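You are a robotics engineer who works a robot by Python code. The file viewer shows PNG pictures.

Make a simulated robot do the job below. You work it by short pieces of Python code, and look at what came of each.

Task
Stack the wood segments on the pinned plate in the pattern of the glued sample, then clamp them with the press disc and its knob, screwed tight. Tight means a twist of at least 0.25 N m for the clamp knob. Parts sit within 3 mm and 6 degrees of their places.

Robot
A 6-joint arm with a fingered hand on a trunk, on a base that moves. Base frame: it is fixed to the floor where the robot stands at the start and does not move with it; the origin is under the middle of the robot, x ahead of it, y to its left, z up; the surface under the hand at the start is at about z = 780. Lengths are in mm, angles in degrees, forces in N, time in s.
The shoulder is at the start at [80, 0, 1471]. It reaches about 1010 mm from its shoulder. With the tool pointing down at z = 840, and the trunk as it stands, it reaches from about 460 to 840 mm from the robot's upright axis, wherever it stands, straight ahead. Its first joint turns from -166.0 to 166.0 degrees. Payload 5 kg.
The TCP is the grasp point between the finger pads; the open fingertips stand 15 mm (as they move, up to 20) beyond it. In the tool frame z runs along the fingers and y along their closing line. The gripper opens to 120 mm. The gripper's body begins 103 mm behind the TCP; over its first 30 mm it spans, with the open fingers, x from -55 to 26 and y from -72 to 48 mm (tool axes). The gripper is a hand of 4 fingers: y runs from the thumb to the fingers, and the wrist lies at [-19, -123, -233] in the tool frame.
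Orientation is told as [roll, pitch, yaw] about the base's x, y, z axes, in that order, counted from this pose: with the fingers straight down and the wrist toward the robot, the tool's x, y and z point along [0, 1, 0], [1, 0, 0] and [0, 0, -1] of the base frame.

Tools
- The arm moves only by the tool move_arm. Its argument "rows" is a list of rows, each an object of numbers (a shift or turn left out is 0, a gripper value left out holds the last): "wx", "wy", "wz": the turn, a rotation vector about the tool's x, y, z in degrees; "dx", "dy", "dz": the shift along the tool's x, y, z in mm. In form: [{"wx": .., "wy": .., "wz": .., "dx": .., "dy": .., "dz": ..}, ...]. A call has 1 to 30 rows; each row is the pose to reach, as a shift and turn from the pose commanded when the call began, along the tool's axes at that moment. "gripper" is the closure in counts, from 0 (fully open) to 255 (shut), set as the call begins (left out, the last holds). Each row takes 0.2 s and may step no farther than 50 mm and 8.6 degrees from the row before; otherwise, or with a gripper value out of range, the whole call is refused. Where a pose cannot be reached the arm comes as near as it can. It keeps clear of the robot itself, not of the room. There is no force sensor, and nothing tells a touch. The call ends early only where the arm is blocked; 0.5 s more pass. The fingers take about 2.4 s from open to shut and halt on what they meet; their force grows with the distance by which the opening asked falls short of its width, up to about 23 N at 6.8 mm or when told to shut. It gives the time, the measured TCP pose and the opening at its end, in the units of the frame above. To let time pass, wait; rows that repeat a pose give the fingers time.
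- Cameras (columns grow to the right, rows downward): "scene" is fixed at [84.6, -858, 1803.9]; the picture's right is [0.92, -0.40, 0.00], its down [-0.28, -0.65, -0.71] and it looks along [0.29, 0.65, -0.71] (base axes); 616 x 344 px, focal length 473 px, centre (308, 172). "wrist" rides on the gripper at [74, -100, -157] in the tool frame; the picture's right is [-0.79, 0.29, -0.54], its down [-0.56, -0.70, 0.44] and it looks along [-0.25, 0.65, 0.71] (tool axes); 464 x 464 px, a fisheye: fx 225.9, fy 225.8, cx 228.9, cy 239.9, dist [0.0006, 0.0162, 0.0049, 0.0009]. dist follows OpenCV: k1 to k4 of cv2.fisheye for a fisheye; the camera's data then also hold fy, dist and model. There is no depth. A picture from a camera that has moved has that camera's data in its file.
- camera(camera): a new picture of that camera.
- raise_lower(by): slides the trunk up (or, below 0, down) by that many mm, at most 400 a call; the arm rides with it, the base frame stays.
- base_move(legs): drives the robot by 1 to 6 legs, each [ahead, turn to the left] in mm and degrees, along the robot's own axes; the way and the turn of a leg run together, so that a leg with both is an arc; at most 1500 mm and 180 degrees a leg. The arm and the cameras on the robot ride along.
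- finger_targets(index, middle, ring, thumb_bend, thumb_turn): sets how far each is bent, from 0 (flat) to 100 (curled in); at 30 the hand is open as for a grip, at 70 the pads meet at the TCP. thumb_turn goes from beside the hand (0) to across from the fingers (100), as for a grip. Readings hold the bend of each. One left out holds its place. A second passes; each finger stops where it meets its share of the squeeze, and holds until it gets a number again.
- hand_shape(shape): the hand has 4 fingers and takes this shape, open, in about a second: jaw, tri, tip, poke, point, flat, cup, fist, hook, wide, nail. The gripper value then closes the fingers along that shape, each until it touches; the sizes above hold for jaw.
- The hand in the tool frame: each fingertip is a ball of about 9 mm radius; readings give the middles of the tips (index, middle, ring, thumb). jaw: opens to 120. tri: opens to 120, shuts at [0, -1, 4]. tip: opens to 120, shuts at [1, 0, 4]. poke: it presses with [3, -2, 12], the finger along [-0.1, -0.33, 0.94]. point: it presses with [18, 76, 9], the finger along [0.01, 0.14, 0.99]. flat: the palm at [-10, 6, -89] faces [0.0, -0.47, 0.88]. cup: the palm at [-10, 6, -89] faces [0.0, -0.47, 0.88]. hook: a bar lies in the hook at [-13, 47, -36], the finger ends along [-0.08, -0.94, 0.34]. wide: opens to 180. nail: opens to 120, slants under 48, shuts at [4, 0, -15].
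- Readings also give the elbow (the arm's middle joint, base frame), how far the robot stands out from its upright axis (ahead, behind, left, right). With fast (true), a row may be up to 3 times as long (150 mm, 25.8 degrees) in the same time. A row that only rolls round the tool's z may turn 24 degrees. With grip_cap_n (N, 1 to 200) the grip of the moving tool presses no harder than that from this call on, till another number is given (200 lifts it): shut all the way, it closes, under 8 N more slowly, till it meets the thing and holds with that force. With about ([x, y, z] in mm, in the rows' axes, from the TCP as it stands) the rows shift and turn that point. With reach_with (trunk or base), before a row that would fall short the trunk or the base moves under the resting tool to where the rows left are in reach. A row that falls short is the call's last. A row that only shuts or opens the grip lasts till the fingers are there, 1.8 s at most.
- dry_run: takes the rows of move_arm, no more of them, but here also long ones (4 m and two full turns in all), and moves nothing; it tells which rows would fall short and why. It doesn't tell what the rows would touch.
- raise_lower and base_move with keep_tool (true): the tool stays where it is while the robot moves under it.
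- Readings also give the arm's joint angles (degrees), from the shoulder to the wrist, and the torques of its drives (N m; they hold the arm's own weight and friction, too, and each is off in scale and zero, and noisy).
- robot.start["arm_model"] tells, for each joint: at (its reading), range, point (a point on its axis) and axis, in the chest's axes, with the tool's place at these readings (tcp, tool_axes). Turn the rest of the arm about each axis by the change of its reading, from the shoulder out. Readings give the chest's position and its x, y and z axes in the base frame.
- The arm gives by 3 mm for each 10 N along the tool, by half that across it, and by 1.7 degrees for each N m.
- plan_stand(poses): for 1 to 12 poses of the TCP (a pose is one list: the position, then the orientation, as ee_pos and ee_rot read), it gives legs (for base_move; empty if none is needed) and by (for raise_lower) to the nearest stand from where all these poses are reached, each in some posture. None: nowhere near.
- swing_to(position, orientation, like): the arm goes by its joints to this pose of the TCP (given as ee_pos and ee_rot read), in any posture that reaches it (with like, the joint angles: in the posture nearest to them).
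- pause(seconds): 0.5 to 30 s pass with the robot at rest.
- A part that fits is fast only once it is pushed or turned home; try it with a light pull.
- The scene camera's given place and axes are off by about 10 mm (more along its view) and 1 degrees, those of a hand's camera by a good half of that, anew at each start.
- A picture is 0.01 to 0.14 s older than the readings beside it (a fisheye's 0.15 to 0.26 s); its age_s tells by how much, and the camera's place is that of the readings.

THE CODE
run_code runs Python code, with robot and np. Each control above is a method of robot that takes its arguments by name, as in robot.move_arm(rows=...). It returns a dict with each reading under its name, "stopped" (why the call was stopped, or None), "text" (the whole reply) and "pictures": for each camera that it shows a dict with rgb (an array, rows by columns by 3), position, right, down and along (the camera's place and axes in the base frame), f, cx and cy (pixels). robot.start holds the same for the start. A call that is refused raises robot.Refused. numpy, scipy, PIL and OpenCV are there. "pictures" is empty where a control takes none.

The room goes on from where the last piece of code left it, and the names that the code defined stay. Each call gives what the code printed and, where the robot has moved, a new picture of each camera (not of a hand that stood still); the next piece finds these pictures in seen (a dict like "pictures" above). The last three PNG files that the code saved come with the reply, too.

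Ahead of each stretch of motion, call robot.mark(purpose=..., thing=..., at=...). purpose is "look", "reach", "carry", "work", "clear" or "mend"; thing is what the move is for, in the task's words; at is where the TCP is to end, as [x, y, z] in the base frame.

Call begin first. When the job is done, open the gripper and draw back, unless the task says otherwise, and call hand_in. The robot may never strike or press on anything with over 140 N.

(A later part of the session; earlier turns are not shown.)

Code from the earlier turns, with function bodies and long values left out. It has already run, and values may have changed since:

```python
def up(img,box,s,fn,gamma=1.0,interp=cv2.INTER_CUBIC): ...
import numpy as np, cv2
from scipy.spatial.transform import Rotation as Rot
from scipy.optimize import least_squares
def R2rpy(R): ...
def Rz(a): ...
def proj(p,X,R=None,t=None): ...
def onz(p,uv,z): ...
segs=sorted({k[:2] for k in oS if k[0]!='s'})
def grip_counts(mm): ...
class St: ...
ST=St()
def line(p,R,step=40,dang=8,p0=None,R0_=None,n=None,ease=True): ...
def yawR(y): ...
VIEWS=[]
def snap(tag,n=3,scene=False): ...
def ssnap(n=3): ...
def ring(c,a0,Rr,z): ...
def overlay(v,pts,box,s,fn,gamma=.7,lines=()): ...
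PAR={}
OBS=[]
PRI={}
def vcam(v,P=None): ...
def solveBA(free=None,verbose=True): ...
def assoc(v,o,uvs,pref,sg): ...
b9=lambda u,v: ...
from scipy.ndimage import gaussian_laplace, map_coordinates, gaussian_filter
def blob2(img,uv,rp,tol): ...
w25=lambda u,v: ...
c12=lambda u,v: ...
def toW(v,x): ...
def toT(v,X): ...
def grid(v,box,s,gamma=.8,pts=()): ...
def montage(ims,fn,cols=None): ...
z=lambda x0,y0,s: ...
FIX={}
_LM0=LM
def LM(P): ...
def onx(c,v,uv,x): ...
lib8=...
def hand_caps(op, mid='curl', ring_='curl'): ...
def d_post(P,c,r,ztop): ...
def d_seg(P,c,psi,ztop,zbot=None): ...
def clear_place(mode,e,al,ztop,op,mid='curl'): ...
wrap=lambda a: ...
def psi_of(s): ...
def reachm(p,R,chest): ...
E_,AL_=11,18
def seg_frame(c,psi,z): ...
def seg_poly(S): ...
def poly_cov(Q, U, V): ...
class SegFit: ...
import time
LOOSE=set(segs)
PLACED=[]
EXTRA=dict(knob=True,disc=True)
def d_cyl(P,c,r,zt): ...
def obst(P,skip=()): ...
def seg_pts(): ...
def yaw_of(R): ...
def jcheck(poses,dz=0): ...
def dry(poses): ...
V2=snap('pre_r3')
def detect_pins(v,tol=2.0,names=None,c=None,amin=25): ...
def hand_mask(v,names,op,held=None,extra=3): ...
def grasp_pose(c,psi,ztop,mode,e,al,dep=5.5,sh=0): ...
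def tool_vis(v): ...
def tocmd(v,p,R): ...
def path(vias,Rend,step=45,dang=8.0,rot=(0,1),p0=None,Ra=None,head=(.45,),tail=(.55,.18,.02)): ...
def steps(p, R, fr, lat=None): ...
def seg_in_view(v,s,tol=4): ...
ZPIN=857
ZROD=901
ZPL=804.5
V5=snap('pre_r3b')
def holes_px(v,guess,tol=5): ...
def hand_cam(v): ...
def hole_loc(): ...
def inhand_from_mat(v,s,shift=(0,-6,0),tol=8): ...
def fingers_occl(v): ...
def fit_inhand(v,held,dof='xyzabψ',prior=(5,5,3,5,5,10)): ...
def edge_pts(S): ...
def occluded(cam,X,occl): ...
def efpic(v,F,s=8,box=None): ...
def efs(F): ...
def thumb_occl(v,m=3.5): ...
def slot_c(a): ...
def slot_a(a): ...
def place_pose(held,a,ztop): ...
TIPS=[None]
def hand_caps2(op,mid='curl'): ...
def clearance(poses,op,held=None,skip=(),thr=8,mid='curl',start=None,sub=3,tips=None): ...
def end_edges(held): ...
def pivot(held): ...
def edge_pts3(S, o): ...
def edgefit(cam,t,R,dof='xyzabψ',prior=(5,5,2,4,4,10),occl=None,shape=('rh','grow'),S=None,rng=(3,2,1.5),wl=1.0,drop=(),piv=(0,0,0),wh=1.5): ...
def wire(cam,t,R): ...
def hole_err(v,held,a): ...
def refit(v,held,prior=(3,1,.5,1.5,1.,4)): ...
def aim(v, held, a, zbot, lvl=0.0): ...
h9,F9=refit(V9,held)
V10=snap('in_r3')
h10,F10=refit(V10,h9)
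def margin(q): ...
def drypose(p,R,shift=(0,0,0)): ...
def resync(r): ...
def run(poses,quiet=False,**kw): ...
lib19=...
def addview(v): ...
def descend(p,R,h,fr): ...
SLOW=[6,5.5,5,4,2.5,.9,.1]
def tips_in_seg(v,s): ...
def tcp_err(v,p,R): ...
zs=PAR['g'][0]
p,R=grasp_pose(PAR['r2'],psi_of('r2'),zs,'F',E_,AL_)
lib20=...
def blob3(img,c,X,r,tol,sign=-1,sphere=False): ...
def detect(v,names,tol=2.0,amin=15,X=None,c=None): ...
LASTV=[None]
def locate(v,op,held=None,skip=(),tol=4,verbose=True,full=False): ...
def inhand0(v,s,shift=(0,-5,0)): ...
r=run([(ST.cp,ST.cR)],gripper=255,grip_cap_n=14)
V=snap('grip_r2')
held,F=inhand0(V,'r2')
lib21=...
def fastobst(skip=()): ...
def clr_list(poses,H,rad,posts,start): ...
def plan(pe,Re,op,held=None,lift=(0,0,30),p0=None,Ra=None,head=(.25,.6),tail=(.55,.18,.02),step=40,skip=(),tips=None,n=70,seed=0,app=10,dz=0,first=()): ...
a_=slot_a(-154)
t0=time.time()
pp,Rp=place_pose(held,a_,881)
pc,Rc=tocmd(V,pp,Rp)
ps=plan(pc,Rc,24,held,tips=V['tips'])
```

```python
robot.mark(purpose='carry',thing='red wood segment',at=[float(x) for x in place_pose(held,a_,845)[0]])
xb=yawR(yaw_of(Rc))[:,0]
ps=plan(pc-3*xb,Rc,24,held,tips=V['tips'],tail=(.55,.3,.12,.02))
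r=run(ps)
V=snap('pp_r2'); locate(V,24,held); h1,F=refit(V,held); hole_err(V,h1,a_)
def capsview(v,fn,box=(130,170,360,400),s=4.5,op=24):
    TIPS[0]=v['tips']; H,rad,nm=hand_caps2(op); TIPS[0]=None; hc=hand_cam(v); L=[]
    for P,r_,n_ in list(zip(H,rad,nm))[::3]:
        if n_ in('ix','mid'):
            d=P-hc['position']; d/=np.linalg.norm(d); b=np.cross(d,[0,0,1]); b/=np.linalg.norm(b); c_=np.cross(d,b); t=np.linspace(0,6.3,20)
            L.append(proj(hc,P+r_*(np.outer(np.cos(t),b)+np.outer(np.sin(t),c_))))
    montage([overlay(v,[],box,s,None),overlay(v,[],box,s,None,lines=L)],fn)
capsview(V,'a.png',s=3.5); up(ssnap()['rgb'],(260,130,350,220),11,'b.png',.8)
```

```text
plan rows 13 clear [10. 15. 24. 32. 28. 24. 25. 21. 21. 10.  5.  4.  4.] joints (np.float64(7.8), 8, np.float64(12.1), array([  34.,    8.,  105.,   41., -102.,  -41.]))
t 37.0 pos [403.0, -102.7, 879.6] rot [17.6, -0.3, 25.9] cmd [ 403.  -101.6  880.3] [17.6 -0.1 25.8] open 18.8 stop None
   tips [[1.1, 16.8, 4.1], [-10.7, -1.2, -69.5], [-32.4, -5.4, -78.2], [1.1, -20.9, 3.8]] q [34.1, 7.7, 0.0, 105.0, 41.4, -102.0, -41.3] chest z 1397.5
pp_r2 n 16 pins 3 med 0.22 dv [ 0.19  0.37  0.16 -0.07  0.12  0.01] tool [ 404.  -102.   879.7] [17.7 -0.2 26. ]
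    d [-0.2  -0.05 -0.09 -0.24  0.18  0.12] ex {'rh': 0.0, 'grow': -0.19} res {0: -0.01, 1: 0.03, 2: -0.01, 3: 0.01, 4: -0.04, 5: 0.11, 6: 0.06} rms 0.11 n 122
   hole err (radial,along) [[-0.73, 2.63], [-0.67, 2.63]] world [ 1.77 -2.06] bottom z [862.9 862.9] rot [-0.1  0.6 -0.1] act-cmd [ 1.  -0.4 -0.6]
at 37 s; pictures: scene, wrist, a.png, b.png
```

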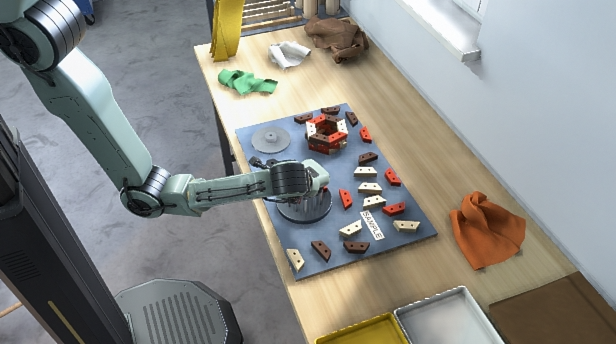

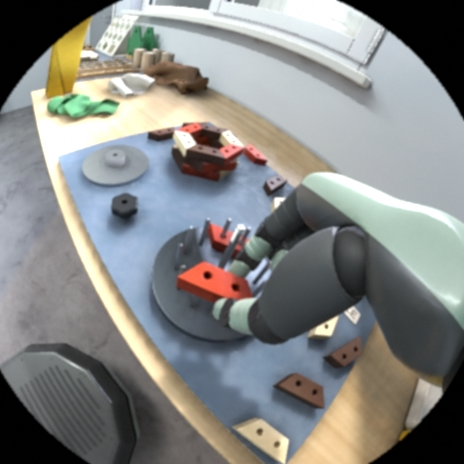

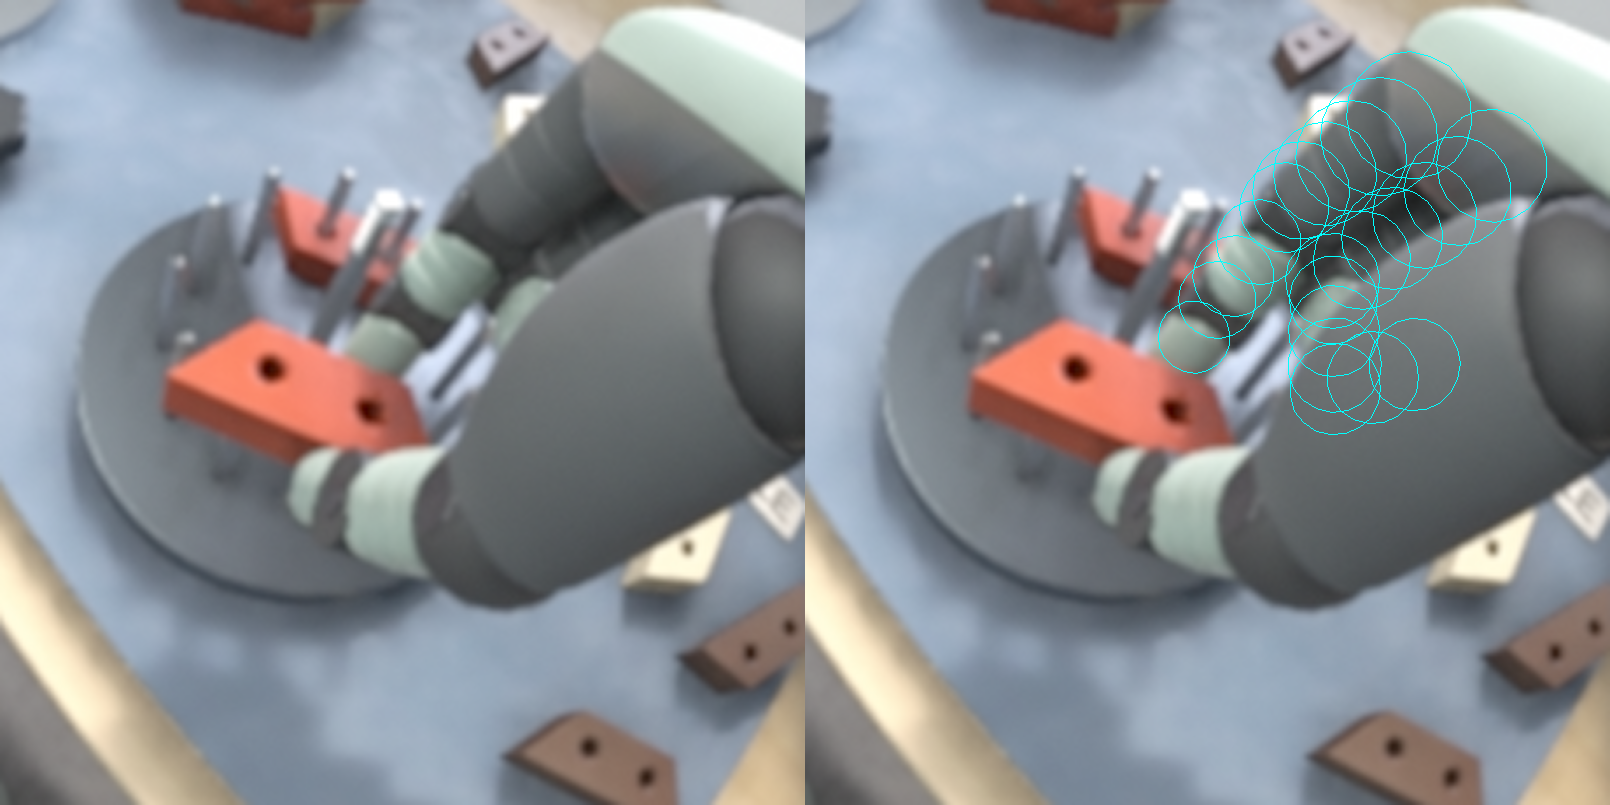

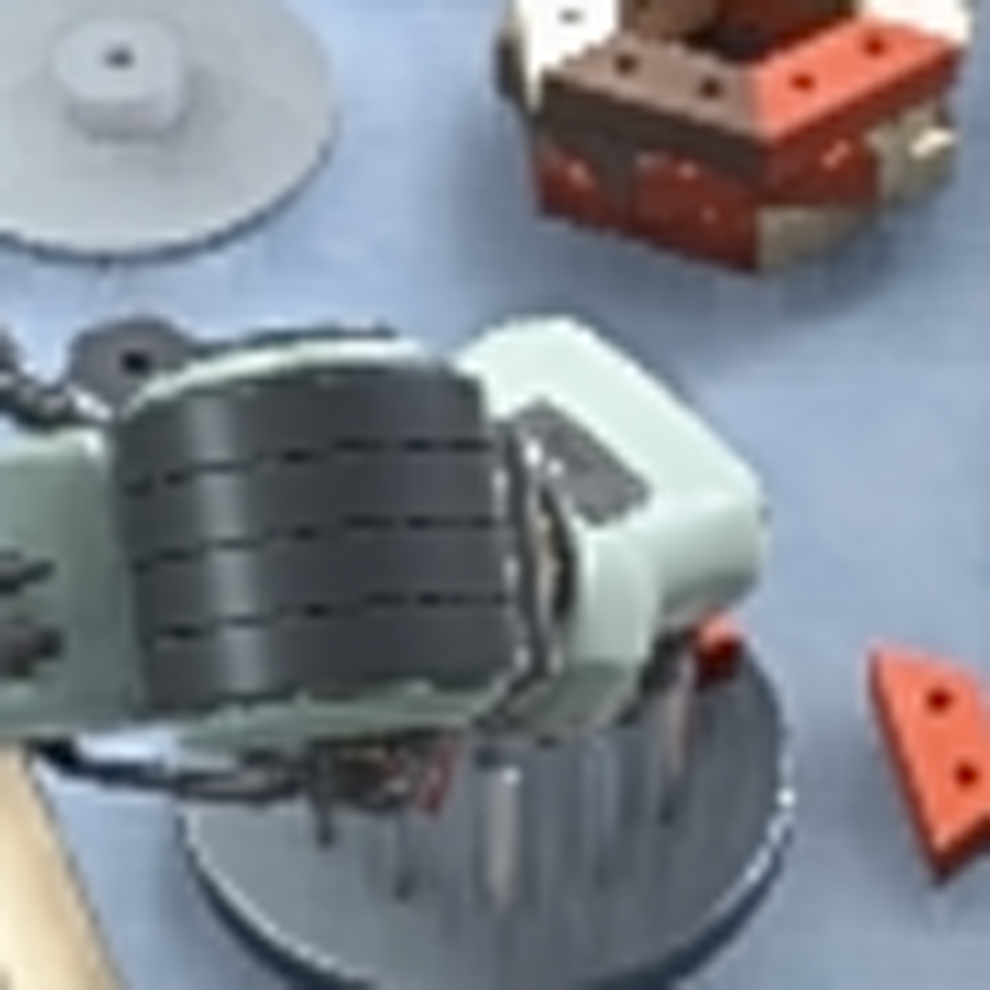

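```python
src=lib8[:lib8.index('def d_post')].replace("3 if mid=='curl' else 11","0.8 if mid=='curl' else 11").replace("5.5 if mid=='curl' else 10","2 if mid=='curl' else 10")
exec(src); _hc=hand_caps
pc,Rc=aim(V,h1,a_,859); print((pc-ST.cp).round(1))
r=run(steps(pc,Rc,[2,1.5,.1],lat=2))
V=snap('pp2_r2'); locate(V,24,h1); h2,F=refit(V,held); hole_err(V,h2,a_)
X=LM(PAR); c=vcam(V)
overlay(V,[proj(c,x) for k,x in X.items() if k[:2]=='pt' or k=='rodt'],(140,200,300,350),7,'a.png')
```

```text
[-1.7  2.1 -3.9]
t 37.8 pos [402.2, -100.5, 875.9] rot [17.6, -0.3, 25.9] cmd [401.3 -99.5 876.4] [17.6 -0.1 25.9] open 18.7 stop None
   tips [[1.1, 16.8, 4.1], [-10.7, -1.2, -69.5], [-32.4, -5.4, -78.2], [1.1, -20.9, 3.8]] q [34.0, 7.3, 0.0, 104.9, 41.3, -101.6, -41.6] chest z 1397.5
pp2_r2 n 14 pins 3 med 0.18 dv [ 0.32 -0.43  0.58 -0.06  0.12  0.08] tool [ 402.8 -101.8  876.2] [17.7 -0.2 26. ]
    d [-0.19  0.02 -0.01 -0.12  0.11  0.12] ex {'rh': 0.09, 'grow': -0.16} res {0: 0.01, 1: 0.25, 2: 0.01, 3: -0.0, 4: 0.01, 5: 0.03, 6: 0.09} rms 0.11 n 124
   hole err (radial,along) [[0.27, 1.99], [0.31, 1.99]] world [ 0.6  -1.92] bottom z [859.5 859.5] rot [-0.   0.6 -0.1] act-cmd [ 1.5 -2.3 -0.1]
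at 38 s; pictures: scene, wrist, a.png
```

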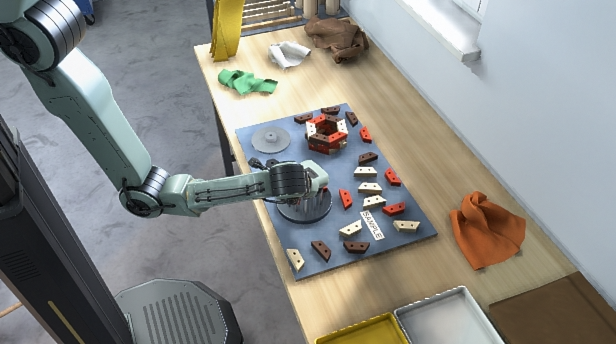

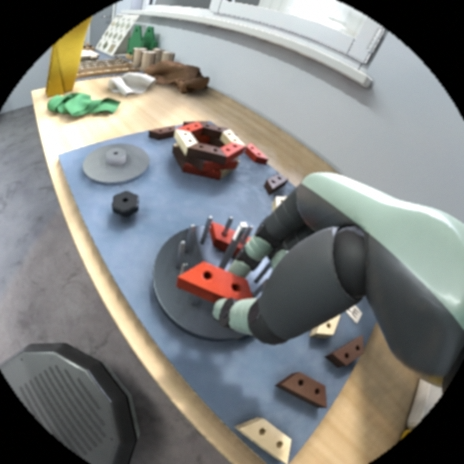

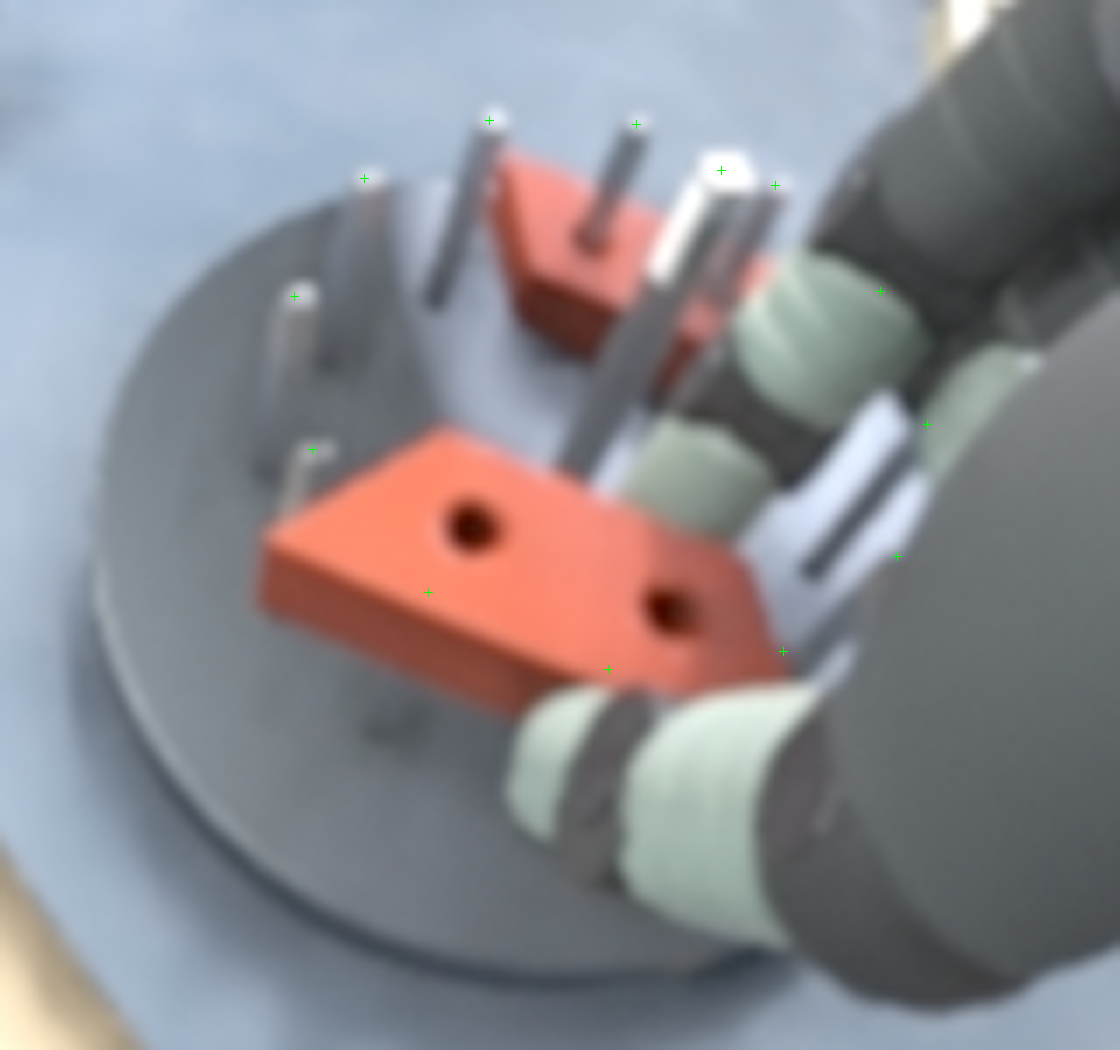

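```python
lib22=r'''
PH=(815,825,835,843,850); RH=(820,835,850,865,876)
def LM(P):
    X=_LM0(P); X.update(FIX); pl=P['pl']; Rr=P['g'][2]/2/np.sin(np.radians(15))
    for h in PH:
        for i,x in enumerate(ring(pl[:2],pl[2],Rr,h)): X['sh%d_%d'%(i,h)]=x
    for h in RH: X['rd_%d'%h]=np.r_[pl[:2],h]
    return X
def detect_shafts(v,names,tol=1.3):
    c=vcam(v); X=LM(PAR); o={}; s=np.arange(-12,12.01,.125)
    for k in names:
        x=X[k]; d=x-c['position']; r=5. if k[:2]=='rd' else 2.5; b=np.cross(d,[0,0,1.])
        if np.linalg.norm(b)/np.linalg.norm(d)<.25: continue
        b/=np.linalg.norm(b); uv=proj(c,x); tg=proj(c,x+[0,0,1.])-uv; L=np.linalg.norm(tg); tg/=L; n=np.array([tg[1],-tg[0]]); w=abs((proj(c,x+r*b)-proj(c,x-r*b))@n)/2
        if np.hypot(*(uv-232))>250 or uv.min()<12 or uv.max()>451 or w>9: continue
        G=uv+s[None,:,None]*n+np.array([-1,0,1])[:,None,None]*tg*min(1.5,2*L)
        I=np.stack([map_coordinates(v['rgb'][...,ch],[G[...,1],G[...,0]],order=1).mean(0) for ch in range(3)],-1)
        g=gaussian_filter(np.linalg.norm(I[8:]-I[:-8],axis=1),3); s2=s[4:-4]; e=[]
        for sg in(-1,1):
            m=np.where(np.abs(s2-sg*w)<=tol)[0]; j=m[g[m].argmax()]
            if j in(m[0],m[-1]) or g[j]<5: break
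            e.append(s2[j])
        if len(e)==2 and abs(e[1]-e[0]-2*w)<1.1: o[k]=(uv+n*(e[0]+e[1])/2,.4,n)
    return o
def solveBA(free=None,verbose=True):
    keys=[k for k in PAR if (free is None or k in free)]; sz=[len(PAR[k]) for k in keys]; ix=np.cumsum([0]+sz); pre=[]
    for v,o in OBS:
        if not o: continue
        ks=list(o); Wm=np.array([(np.eye(2) if len(o[k])==2 else np.array([o[k][2],[0,0]]))/o[k][1] for k in ks]); pre.append((v,ks,np.array([o[k][0] for k in ks]),Wm))
    def mk(x):
        P=dict(PAR); P.update({k:x[ix[i]:ix[i+1]] for i,k in enumerate(keys)}); return P
    def f(x):
        P=mk(x); X=LM(P); r=[]
        for v,ks,U,Wm in pre: r.append(np.einsum('nij,nj->ni',Wm,proj(vcam(v,P),np.array([X[k] for k in ks]))-U).ravel())
        for k in keys:
            if k in PRI: r.append((P[k]-PRI[k][0])/PRI[k][1])
        return np.concatenate(r)
    s=least_squares(f,np.concatenate([PAR[k] for k in keys]),loss='soft_l1',f_scale=1.2,x_scale='jac',max_nfev=15)
    PAR.update(mk(s.x))
    if verbose:
        sd=np.sqrt(np.diag(np.linalg.pinv(s.jac.T@s.jac))); print('cost',round(s.cost,1),len(s.fun))
        for i,k in enumerate(keys):
            if k not in segs and k[:2]!='v_': print(k,PAR[k].round(2),'+-',sd[ix[i]:ix[i+1]].round(2))
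def seg_blocks(c,x,a,zt):
    # does the placed segment hide point x
    o=np.array(c['position']); d=x-o; t=(np.linspace(zt,zt-18,7)-o[2])/d[2]; t=t[t<1]
    return len(t)>0 and d_seg(o+t[:,None]*d,slot_c(a),a,9999).min()<2
def locate(v,op,held=None,skip=(),tol=4,verbose=True,full=False):
    key='v_'+v['tag']
    if key not in PAR:
        addview(v)
        if LASTV[0] is not None: PAR[key][:3]=.8*LASTV[0][:3]
    if 'state' not in v: v['state']=(set(LOOSE)-set(skip),list(PLACED),op,held)
    loose,placed,op,held=v['state']
    names=[s+a for s in loose for a in 'ab']+['s%d'%i for i in range(1,13)]+(['knob'] if EXTRA['knob'] else [])+(['hub'] if EXTRA['disc'] else [])
    ztop={}
    for a,zt,_ in placed:
        for da in(-15,15): ztop[int(round((a+da-PAR['pl'][2])/30))%12]=zt
    names+=['pt%d'%i for i in range(12) if ztop.get(i,0)<850]
    names=hand_mask(v,names,op,held); X=LM(PAR); c=vcam(v)
    sn=['sh%d_%d'%(i,h) for i in range(12) for h in PH if h>ztop.get(i,0)+7]+['rd_%d'%h for h in RH]
    sn=[k for k in hand_mask(v,sn,op,held,extra=6) if not any(seg_blocks(c,X[k],a,zt) for a,zt,_ in placed)]
    for it,tl in enumerate((tol,1.6,1.3)):
        if it<2: o0_=detect(v,names,tol=tl)
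        o=dict(o0_)
        if it: o.update(detect_shafts(v,sn))
        OBS[:]=[x for x in OBS if x[0] is not v]+[(v,o)]
        keep=list(OBS); OBS[:]=[(v,o)]; solveBA([key],verbose=False); OBS[:]=keep
    if full: solveBA(None,verbose=False)
    X=LM(PAR); c=vcam(v); E={k:proj(c,X[k])-o[k][0] for k in o}; pv,Rv=tool_vis(v); LASTV[0]=PAR[key].copy()
    eh=[np.linalg.norm(E[k]) for k in o if len(o[k])==2 and k[:2]!='pt']; ep=[E[k] for k in o if k[:2]=='pt']; es=[E[k]@o[k][2] for k in o if len(o[k])==3]
    if verbose: print(v['tag'],'holes %d %.2f'%(len(eh),np.median(eh) if eh else 0),'tips',len(ep),np.mean(ep,0).round(2) if ep else '','shafts %d %.2f/%.2f'%(len(es),np.median(es) if es else 0,np.median(np.abs(es)) if es else 0),'dv',PAR[key].round(2),'tool',pv.round(1),R2rpy(Rv).round(1))
    return o
'''
open('lib.py','a').write(lib22); exec(lib22)
t0=time.time(); allL=set(segs)
for v in VIEWS[2:]:
    t=v['tag']; lo=allL-{'r3'}-({'r2'} if t in('grip_r2','pp_r2','pp2_r2') else set())
    hd=h9 if t in('grip_r3','pp_r3','pp2_r3','in_r3','dn_r3','rel_r3') else(h1 if t in('grip_r2','pp_r2','pp2_r2') else None)
    v['state']=(lo,list(PLACED) if 'r2' in t or t in('dn_r3','rel_r3') else [],24 if hd is not None and t!='rel_r3' else 46,hd)
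    locate(v,0,tol=2,verbose=False)
[o for v,o in OBS if v is V2][0]['rodt']=(z(0,275,7)(224,467),.4)
[o for v,o in OBS if v is V5][0].update(detect(V5,['r3a','r3b']))
solveBA(); print(time.time()-t0)
for v in VIEWS[2:]: 
    if v is not V2 and v is not V5: locate(v,0,tol=2)
hole_err(V10,h10,slot_a(25)); hole_err(VIEWS[-2],h1,a_); hole_err(V,h2,a_)
```

```text
<string>:41: RuntimeWarning: invalid value encountered in sqrt
cost 200.3 1526
sc [ 8.4   1.73 -3.35 -0.76  0.56 -0.95] +- [2.92 2.16 2.49 0.09 0.1  0.13]
he [-3.31 -1.09 11.42 -0.56  0.06  0.15] +- [0.63 0.54 0.72 0.06 0.09 0.1 ]
g [808.52 844.54  25.33] +- [0.72 0.69 0.04]
samp [609.76 137.75 116.03] +- [0.58 0.47 0.13]
pl [439.25 -67.46  10.76 857.02 808.3  901.14] +- [0.58 0.63 0.13 0.7  1.95 0.82]
knob [408.63  92.66 815.1 ] +- [0.63 0.72 0.76]
hub [450.18 209.85 814.73] +- [0.74 0.86 0.8 ]
60.488685846328735
at_r3 holes 15 0.16 tips 5 [0.04 0.07] shafts 19 -0.01/0.05 dv [1.98 1.23 2.8  0.14 0.08 0.02] tool [577.4 -43.2 809.9] [18.1  0.2 52.2]
at_r3b holes 13 0.15 tips 5 [-0.03  0.06] shafts 18 -0.06/0.06 dv [ 1.87  0.39  0.29  0.04 -0.1   0.  ] tool [577.3 -43.9 807.3] [17.8  0.2 52.2]
at_r3c holes 17 0.12 tips 1 [-0.21  0.63] shafts 0 0.00/0.00 dv [-0.45 -0.35 -0.02 -0.06 -0.    0.04] tool [563.2  18.  807.6] [18.1 -0.3 23.4]
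grip_r3 holes 16 0.12 tips 0  shafts 0 0.00/0.00 dv [-0.04  0.2  -0.4  -0.03  0.1   0.04] tool [562.4  17.4 807.5] [18.  -0.  23.4]
pp_r3 holes 24 0.07 tips 8 [-0.    0.05] shafts 6 0.01/0.04 dv [ 0.58  0.33  0.07  0.1  -0.04  0.01] tool [494.4 -54.6 881.5] [18.   0.1 31. ]
pp2_r3 holes 20 0.07 tips 8 [-0.03  0.12] shafts 6 0.09/0.12 dv [-0.77 -0.52  0.67  0.06 -0.03 -0.05] tool [491.4 -58.1 876.1] [18.   0.1 29.2]
in_r3 holes 20 0.09 tips 7 [-0.03  0.02] shafts 8 0.06/0.16 dv [ 0.09  0.61 -0.09 -0.05 -0.03  0.04] tool [493.2 -58.5 864. ] [18.   0.1 29.2]
dn_r3 holes 18 0.12 tips 8 [-0.33  0.24] shafts 11 -0.18/0.18 dv [-0.73 -0.57 -0.5   0.06  0.02 -0.07] tool [493.9 -57.9 823.1] [17.9  0.1 29.1]
rel_r3 holes 18 0.09 tips 8 [-0.14  0.23] shafts 13 -0.12/0.18 dv [ 0.19 -0.28 -0.82 -0.06 -0.08 -0.07] tool [493.  -57.9 822.9] [18.   0.2 29.1]
pre_r2 holes 22 0.11 tips 2 [ 0.31 -0.28] shafts 7 0.03/0.21 dv [-0.45 -0.01  0.84  0.04  0.18  0.38] tool [483.4  38.2 863.6] [ 17.8   0.1 -17.4]
pre_r2b holes 24 0.14 tips 2 [ 0.31 -0.13] shafts 4 0.15/0.16 dv [2.55 1.68 0.27 0.07 0.08 0.08] tool [487.   36.8 863.6] [ 17.8   0.  -17.7]
at_r2 holes 20 0.10 tips 1 [-0.01  0.05] shafts 0 0.00/0.00 dv [0.42 1.85 0.45 0.03 0.29 0.05] tool [481.5  46.6 807.6] [ 17.8   0.2 -21.2]
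grip_r2 holes 20 0.14 tips 1 [-0.21 -0.35] shafts 1 0.11/0.11 dv [0.16 1.76 0.11 0.05 0.31 0.08] tool [481.2  46.6 807.4] [ 17.8   0.2 -21.2]
pp_r2 holes 13 0.18 tips 3 [-0.2  0.2] shafts 8 0.02/0.10 dv [-0.01  0.52 -0.04 -0.05  0.05 -0.01] tool [ 403.8 -101.8  879.5] [17.6 -0.2 26. ]
pp2_r2 holes 12 0.13 tips 3 [-0.25  0.25] shafts 7 0.07/0.08 dv [ 0.07 -0.22  0.4  -0.04  0.05  0.04] tool [ 402.5 -101.5  876.1] [17.7 -0.3 26. ]
   hole err (radial,along) [[0.61, -0.9], [0.91, -0.9]] world [ 1.07 -0.48] bottom z [847. 847.] rot [ 0.  -0.8 -0.7] act-cmd [-0.1  0.6 -0.2]
   hole err (radial,along) [[-0.92, 2.61], [-0.85, 2.61]] world [ 1.93 -1.97] bottom z [862.7 862.7] rot [-0.1  0.6 -0.2] act-cmd [ 0.7 -0.3 -0.8]
   hole err (radial,along) [[0.09, 1.9], [0.15, 1.9]] world [ 0.72 -1.76] bottom z [859.3 859.3] rot [ 0.   0.7 -0.1] act-cmd [ 1.2 -2.1 -0.3]
at 38 s; pictures: none, as the robot has not moved
```

```python
pc,Rc=aim(V,h2,a_,847); print((pc-ST.cp).round(1))
r=run(steps(pc,Rc,[.3,1.2,2.2,3,3,2,.5,.05],lat=1))
V=snap('in_r2'); locate(V,24,h2); h3,F=refit(V,h2); hole_err(V,h3,a_); efpic(V,F).save('a.png')
```

```text
[ -0.7   1.8 -12.3]
t 39.9 pos [400.9, -97.9, 862.6] rot [17.6, -0.3, 25.9] cmd [400.6 -97.7 864. ] [17.6 -0.1 26. ] open 20.9 stop None
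   tips [[1.8, 16.5, 4.1], [-10.7, -1.2, -69.5], [-32.4, -5.4, -78.2], [-0.3, -21.5, 2.8]] q [33.9, 6.6, 0.0, 103.6, 41.0, -99.9, -42.8] chest z 1397.5
in_r2 holes 12 0.10 tips 3 [-0.3  0.1] shafts 7 -0.06/0.06 dv [ 0.04  0.1  -0.34  0.06 -0.04  0.06] tool [401.6 -98.7 862.7] [17.7 -0.3 25.9]
    d [ 0.1   0.1  -0.04  0.14  0.18  0.96] ex {'rh': -0.02, 'grow': -0.11} res {0: 0.04, 1: 0.13, 2: -0.09, 3: 0.06, 4: -0.0, 5: 0.02, 6: 0.14} rms 0.14 n 126
   hole err (radial,along) [[0.14, -0.9], [-0.2, -0.9]] world [-0.36  0.82] bottom z [845.8 845.9] rot [0.2 0.8 0.8] act-cmd [ 1.  -1.  -1.4]
at 40 s; pictures: scene, wrist, a.png
```

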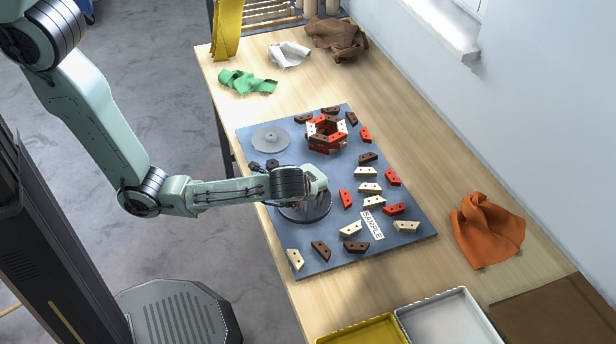

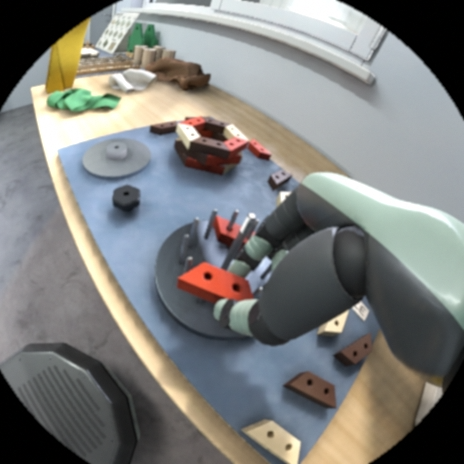

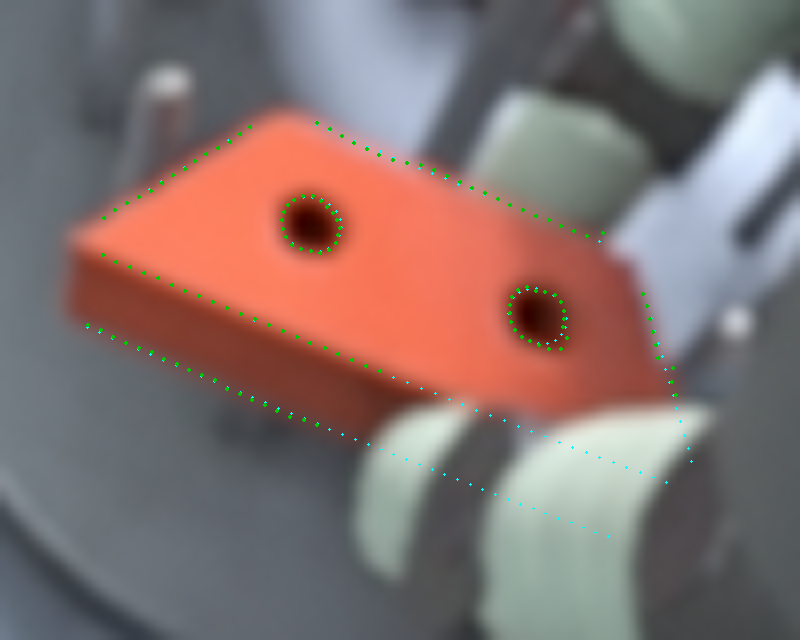

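```python
print(clearance([place_pose(h3,a_,846)],24,tips=V['tips'],skip=('mat',)),clearance([place_pose(h3,a_,846)],38,skip=('mat',)))
pc,Rc=aim(V,h3,a_,828.5); pc[:2]=ST.cp[:2]+.5*(pc-ST.cp)[:2]
r=run(steps(pc,ST.cR,[4,6,5,2.3,.2]))
V=snap('dn_r2'); locate(V,24,h3); h4,F=refit(V,h3); hole_err(V,h4,a_)
overlay(V,[],(130,190,330,370),5,'a.png',lines=wire(hand_cam(V),*h4))
```

```text
{'rod': (4.9, 'ix', 0), 'pins': (3.3, 'ring', 0)} {'rod': (2.6, 'ix', 0), 'pins': (3.3, 'ring', 0)}
t 41.3 pos [401.3, -99.6, 846.1] rot [17.6, -0.3, 25.9] cmd [400.7 -98.2 846.7] [17.6 -0.1 26. ] open 19.8 stop None
   tips [[1.2, 16.7, 5.7], [-10.7, -1.2, -69.5], [-32.4, -5.4, -78.2], [-0.4, -21.3, 3.9]] q [33.9, 6.1, 0.0, 101.2, 40.7, -97.8, -44.7] chest z 1397.5
dn_r2 holes 8 0.13 tips 4 [-0.26  0.06] shafts 7 -0.00/0.06 dv [-0.48  2.   -0.22 -0.05  0.06  0.06] tool [401.6 -99.  845.4] [17.7 -0.2 26. ]
    d [-0.11  0.27 -0.   -3.51 -0.11  0.63] ex {'rh': 1.12, 'grow': -0.04} res {0: -0.15, 1: 0.59, 2: 0.22, 3: -0.11, 4: -0.03, 5: 0.05, 6: 0.0} rms 0.16 n 121
   hole err (radial,along) [[0.52, -1.18], [-0.13, -1.23]] world [-0.7  1. ] bottom z [829.9 828.4] rot [-3.4  0.7  1.4] act-cmd [ 0.8 -0.9 -1.3]
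at 41 s; pictures: scene, wrist, a.png
```

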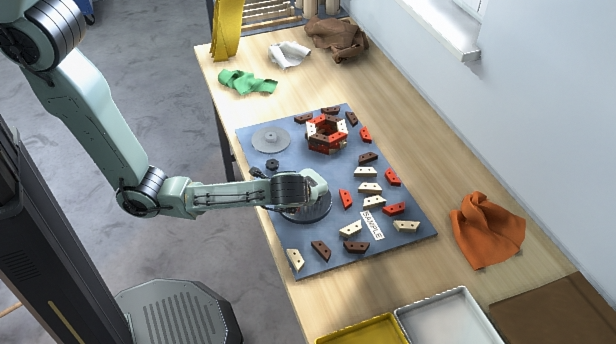

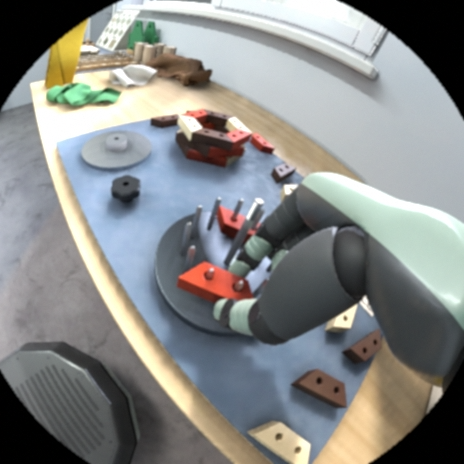

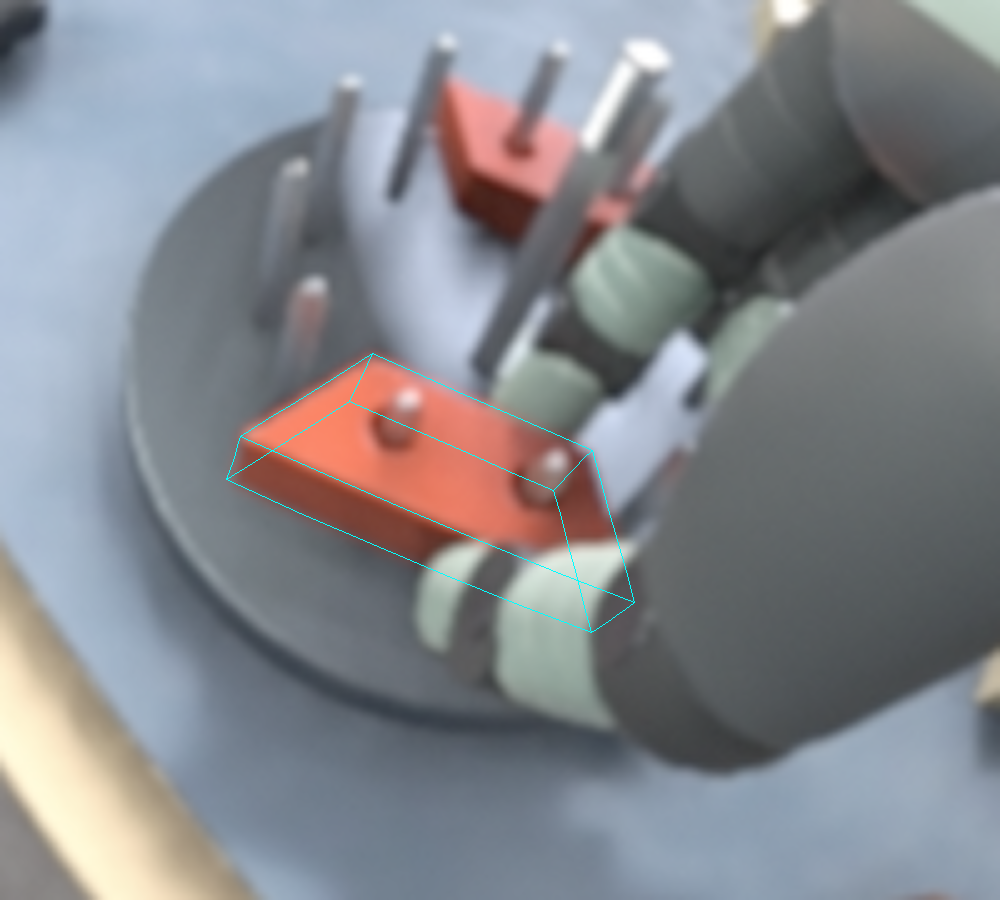

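```python
robot.mark(purpose='clear',thing='red wood segment',at=[float(x) for x in ST.cp+[0,0,45]])
r=run([(ST.cp,ST.cR)],gripper=grip_counts(38))
PLACED.append((a_,ZPL+18,'r2'))
V=snap('rel_r2'); locate(V,40)
overlay(V,[],(130,190,330,370),5,'a.png',lines=wire(vcam(V),*seg_frame(slot_c(a_),a_,ZPL+18)))
```

```text
t 43.1 pos [401.3, -99.6, 846.2] rot [17.6, -0.3, 25.9] cmd [400.7 -98.2 846.7] [17.6 -0.1 26. ] open 36.7 stop None
   tips [[1.7, 29.3, 4.7], [-12.3, -3.8, -57.9], [-32.9, -8.3, -66.2], [-0.6, -29.6, 4.5]] q [33.9, 6.1, 0.0, 101.2, 40.7, -97.8, -44.8] chest z 1397.5
rel_r2 holes 8 0.11 tips 5 [-0.23  0.14] shafts 15 0.00/0.07 dv [-0.58  1.97 -0.34 -0.09  0.04  0.07] tool [401.5 -99.  845.3] [17.6 -0.3 26. ]
at 43 s; pictures: scene, wrist, a.png
```

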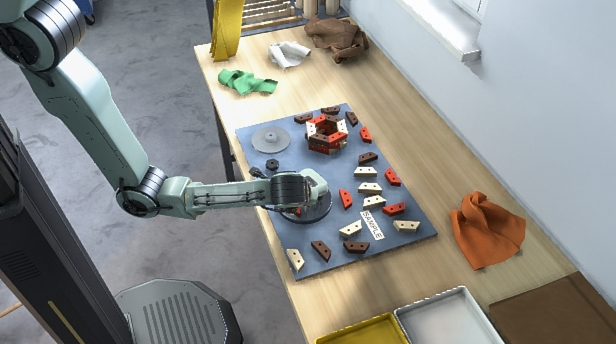

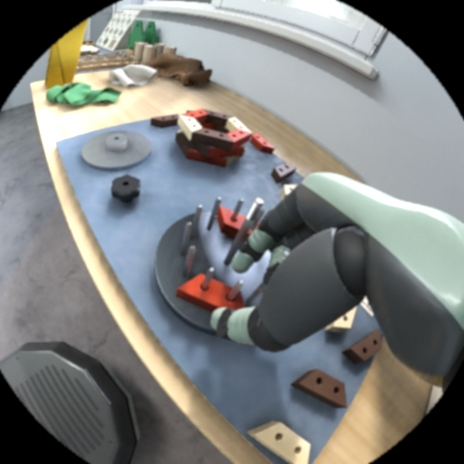

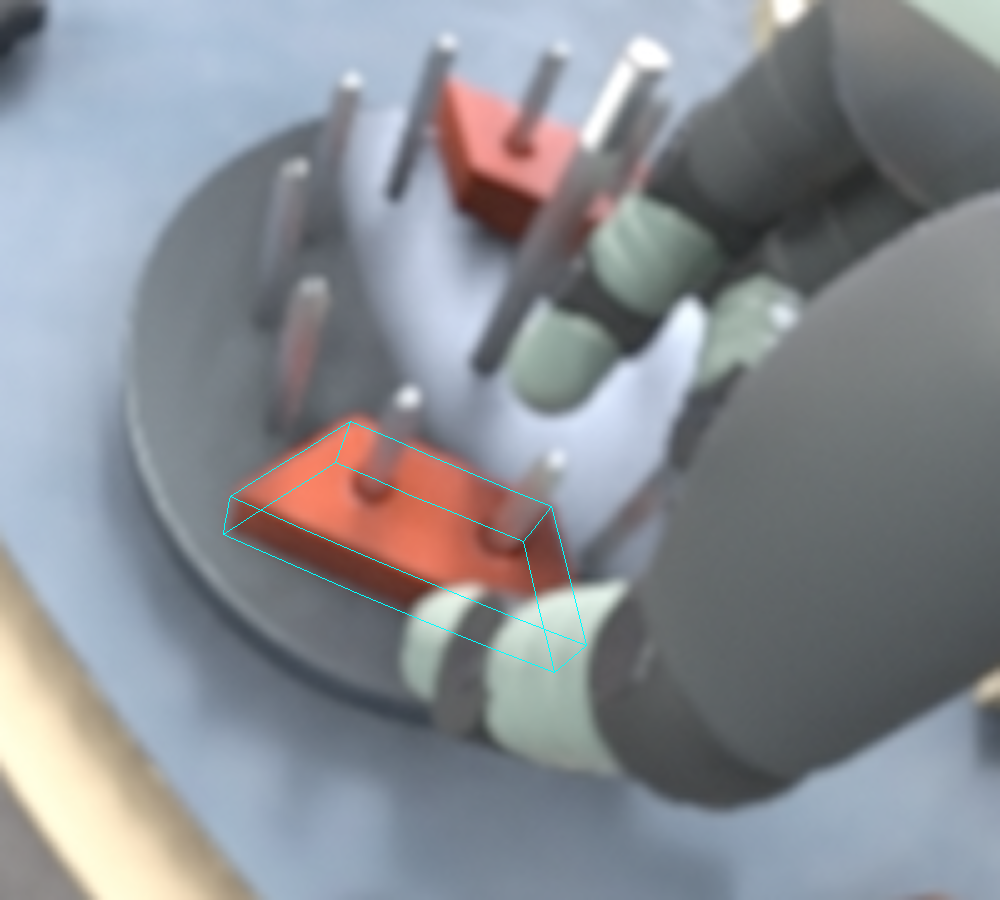

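```python
lib23=r'''
class C: pass
def mean_off(n=5):
    vs=[v for v in VIEWS[-n:] if 'v_'+v['tag'] in PAR]; d=np.mean([v['cp']-tool_vis(v)[0] for v in vs],0)
    Q=Rot.from_matrix([tool_vis(v)[1].T@v['cR'] for v in vs]).mean().as_matrix(); return d,Q
def plan_pick(s,mode,op=46,e=11,al=18,sh=0,lift=None,stop=False,dyaw=0,n=70,off=None):
    C.s,C.mode,C.op=s,mode,op; zs=PAR['g'][0]
    C.p,C.R=grasp_pose(PAR[s],psi_of(s)+dyaw,zs,mode,e,al,sh=sh); d,Q=mean_off() if off is None else off; C.pc,C.Rc=C.p+d,C.R@Q
    Rb=yawR(yaw_of(ST.cR)); side=-2.5*Rb[:,0]
    if lift is None: lift=side*1.5+[0,0,max(20,880-ST.cp[2])]
    ps=plan(C.pc+[0,0,24],C.Rc,op,lift=lift,head=(.15,.35,.6),tail=(.55,.25,.08,.01) if stop else (.6,.3),first=[ST.cp+side+[0,0,7]],n=n,app=14,tips=None)
    if not stop: ps+=descend(C.pc,C.Rc,24,SLOW)
    print('   at grasp',clearance([(C.p+[0,0,h],C.R) for h in(16,8,0)],op,thr=12,skip=('mat',)),'rows',len(ps),jcheck(ps),dry(ps)[:60].split('\n')[0]); C.ps=ps
def do_pick():
    s=C.s; robot.mark(purpose='reach',thing=NAME[s[0]],at=[float(x) for x in C.p])
    run(C.ps,gripper=grip_counts(C.op)); look_pick()
def look_pick():
    s=C.s; C.V=snap('at_%s_%d'%(s,len(VIEWS))); locate(C.V,C.op,skip=(s,)); print('  ',seg_in_view(C.V,s),tips_in_seg(C.V,s),tcp_err(C.V,C.p,C.R))
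def do_down():
    pc,Rc=tocmd(C.V,C.p,C.R); run(steps(pc,Rc,[3,5,5,5,3.5,1.3,.2],lat=1)); look_pick()
def do_grip():
    s=C.s; run([(ST.cp,ST.cR)],gripper=255,grip_cap_n=14)
    C.V=snap('grip_%s_%d'%(s,len(VIEWS))); locate(C.V,24,skip=(s,)); C.held,F=inhand0(C.V,s,(0,-2,0)); C.im=efpic(C.V,F,6); C.im.save('a.png')
def plan_carry(a,layer,wide=0,n=70,dz=0,lift=(0,0,30)):
    LOOSE.discard(C.s); C.a=slot_a(a); C.layer=layer; C.zt=ZPL+18*layer
    pp,Rp=place_pose(C.held,C.a,881); d,Q=mean_off(3); pp=pp+d-wide*yawR(yaw_of(Rp))[:,0]
    C.ps=plan(pp,Rp@Q,24,C.held,tips=C.V['tips'],tail=(.55,.3,.12,.02),n=n,dz=dz,lift=lift); print('  ',dry(C.ps)[:200].split('\n')[0])
    print('   down',[(zt,clearance([place_pose(C.held,C.a,zt)],24,tips=C.V['tips'],skip=('mat',),thr=5)) for zt in sorted({870,max(C.zt,846),C.zt})[::-1]])
def do_carry():
    robot.mark(purpose='carry',thing=NAME[C.s[0]],at=[float(x) for x in place_pose(C.held,C.a,C.zt)[0]])
    run(C.ps); C.offs=[]; look_held('pp')
def look_held(t,ref=None):
    C.V=snap('%s_%s_%d'%(t,C.s,len(VIEWS))); locate(C.V,24,C.held); C.h,C.F=refit(C.V,C.held if ref is None else ref); C.e,C.zb=hole_err(C.V,C.h,C.a)
    C.offs.append(C.V['cp']-tool_vis(C.V)[0])
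def aim2(zbot,k=.6):
    pc,Rc=aim(C.V,C.h,C.a,zbot); 
    if len(C.offs)>1: pc[:2]+=(1-k)*(C.offs[-2]-C.offs[-1])[:2]
    return pc,Rc
def do_align():
    pc,Rc=aim2(859.5); print('   corr',(pc-ST.cp).round(1)); run(steps(pc,Rc,[2,1.5,.1],lat=2),quiet=True); look_held('pp2')
def do_enter():
    pc,Rc=aim2(847); print('   corr',(pc-ST.cp).round(1)); run(steps(pc,Rc,[.6,1.6,2.5,3,3,1.5,.1],lat=1),quiet=True); look_held('in',C.h)
    efpic(C.V,C.F,6).save('b.png')
def do_lower(zt=None):
    zt=C.zt+1 if zt is None else zt; pc,Rc=aim(C.V,C.h,C.a,zt-18); pc[:2]=ST.cp[:2]+.4*(pc-ST.cp)[:2]; L=ST.cp[2]-pc[2]
    fr=[4]+[(L-11.5)/np.ceil((L-11.5)/8)]*int(np.ceil((L-11.5)/8))+[5,2.3,.2] if L>13 else [1,1,.5,.05]
    run(steps(pc,ST.cR,fr),quiet=True); C.V=snap('dn_%s_%d'%(C.s,len(VIEWS))); locate(C.V,24,C.h); hole_err(C.V,C.h,C.a)
    overlay(C.V,[],(120,180,330,390),4,'b.png',lines=wire(hand_cam(C.V),*C.h))
def do_release(op=37):
    robot.mark(purpose='clear',thing=NAME[C.s[0]],at=[float(x) for x in [ST.cp[0],ST.cp[1],max(885,ST.cp[2]+20)]])
    run([(ST.cp,ST.cR)],gripper=grip_counts(op)); PLACED.append((C.a,C.zt,C.s))
    C.V=snap('rel_%s_%d'%(C.s,len(VIEWS))); locate(C.V,op+3)
    overlay(C.V,[],(120,180,330,390),4,'c.png',lines=wire(vcam(C.V),*seg_frame(slot_c(C.a),C.a,C.zt)))
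NAME={'r':'red wood segment','b':'brown wood segment','c':'cream wood segment'}
'''
open('lib.py','a').write(lib23); exec(lib23)
plan_pick('b5','F',op=44,e=11.5,al=18); print([x[0].round().tolist() for x in C.ps])
```

```text
plan rows 8 clear [ 1.  2.  8.  8. 30. 33. 24. 17.] joints (np.float64(12.3), 2, np.float64(4.9), array([ 47.,  16.,  85.,  40., -94., -48.]))
   at grasp {'b5': (8.6, 'th', 2), 'b6': (4.3, 'ix', 2)} rows 15 (np.float64(12.3), 2, np.float64(4.9), array([ 47.,  16.,  81.,  40., -91., -51.])) every row is in reach
[[402.0, -100.0, 852.0], [402.0, -101.0, 866.0], [403.0, -112.0, 879.0], [406.0, -149.0, 873.0], [410.0, -185.0, 864.0], [414.0, -221.0, 852.0], [416.0, -241.0, 840.0], [417.0, -250.0, 832.0], [417.0, -250.0, 826.0], [417.0, -250.0, 820.0], [417.0, -250.0, 815.0], [417.0, -250.0, 811.0], [417.0, -250.0, 809.0], [417.0, -250.0, 808.0], [417.0, -250.0, 808.0]]
at 43 s; pictures: scene, wrist
```

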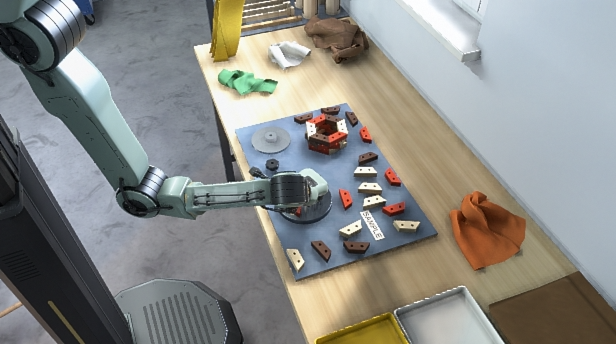

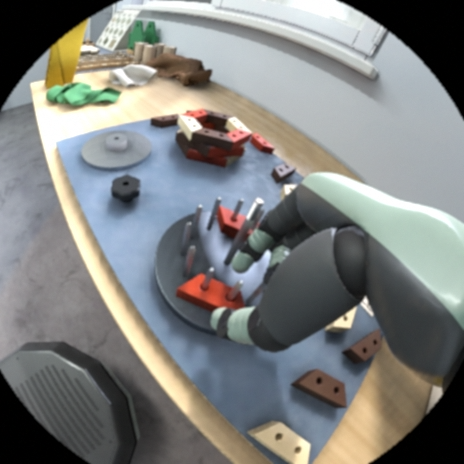

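```python
src=lib21.replace("c0+d0*.6)","c0+d0*.6+np.maximum(P[:-1,2]-872,0)*.8)"); exec(src); lib21=src; open('lib.py','a').write(src)
src=lib23[lib23.index('def plan_pick'):lib23.index('def do_pick')].replace("max(20,880-ST.cp[2])","max(20,888-ST.cp[2])").replace("head=(.15,.35,.6)","head=(.15,.35,.55,.7)"); exec(src); open('lib.py','a').write(src)
plan_pick('b5','F',op=42,e=11.5,al=18); print([x[0].round().tolist() for x in C.ps])
do_pick()
```

```text
plan rows 9 clear [ 1.  2.  3. 17. 22. 42. 32. 22. 16.] joints (np.float64(10.0), 3, np.float64(4.9), array([ 47.,  16.,  85.,  40., -94., -48.]))
   at grasp {'b5': (7.6, 'th', 2), 'b6': (4.7, 'ix', 2)} rows 16 (np.float64(10.0), 3, np.float64(4.9), array([ 47.,  16.,  81.,  40., -91., -51.])) every row is in reach
[[402.0, -100.0, 852.0], [402.0, -101.0, 866.0], [402.0, -102.0, 888.0], [401.0, -129.0, 891.0], [405.0, -161.0, 882.0], [410.0, -191.0, 868.0], [414.0, -220.0, 852.0], [416.0, -241.0, 839.0], [417.0, -250.0, 832.0], [417.0, -250.0, 826.0], [417.0, -250.0, 820.0], [417.0, -250.0, 815.0], [417.0, -250.0, 811.0], [417.0, -250.0, 809.0], [417.0, -250.0, 808.0], [417.0, -250.0, 808.0]]
t 46.4 pos [417.8, -251.1, 808.1] rot [18.1, 0.1, 12.2] cmd [ 416.6 -250.4  808. ] [17.9  0.1 12.2] open 39.1 stop None
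   tips [[-0.6, 29.6, 5.0], [-11.3, -4.5, -56.3], [-32.9, -8.3, -66.2], [-0.4, -31.0, 3.9]] q [47.4, 16.9, 0.0, 80.4, 39.9, -90.6, -50.8] chest z 1397.5
at_b5_22 holes 11 0.22 tips 6 [ 0.01 -0.17] shafts 29 -0.00/0.07 dv [-1.29  1.22  2.13 -0.07  0.12 -0.13] tool [ 416.8 -251.6  808.5] [18.1  0.4 12.2]
   {} [[-29.5, 12.4, -5.2], [31.1, 12.5, -3.6]] tcp err (x,y,up) [-0.  -0.8  1.5] rot [-0.   0.4 -0.1]
at 46 s; pictures: scene, wrist
```

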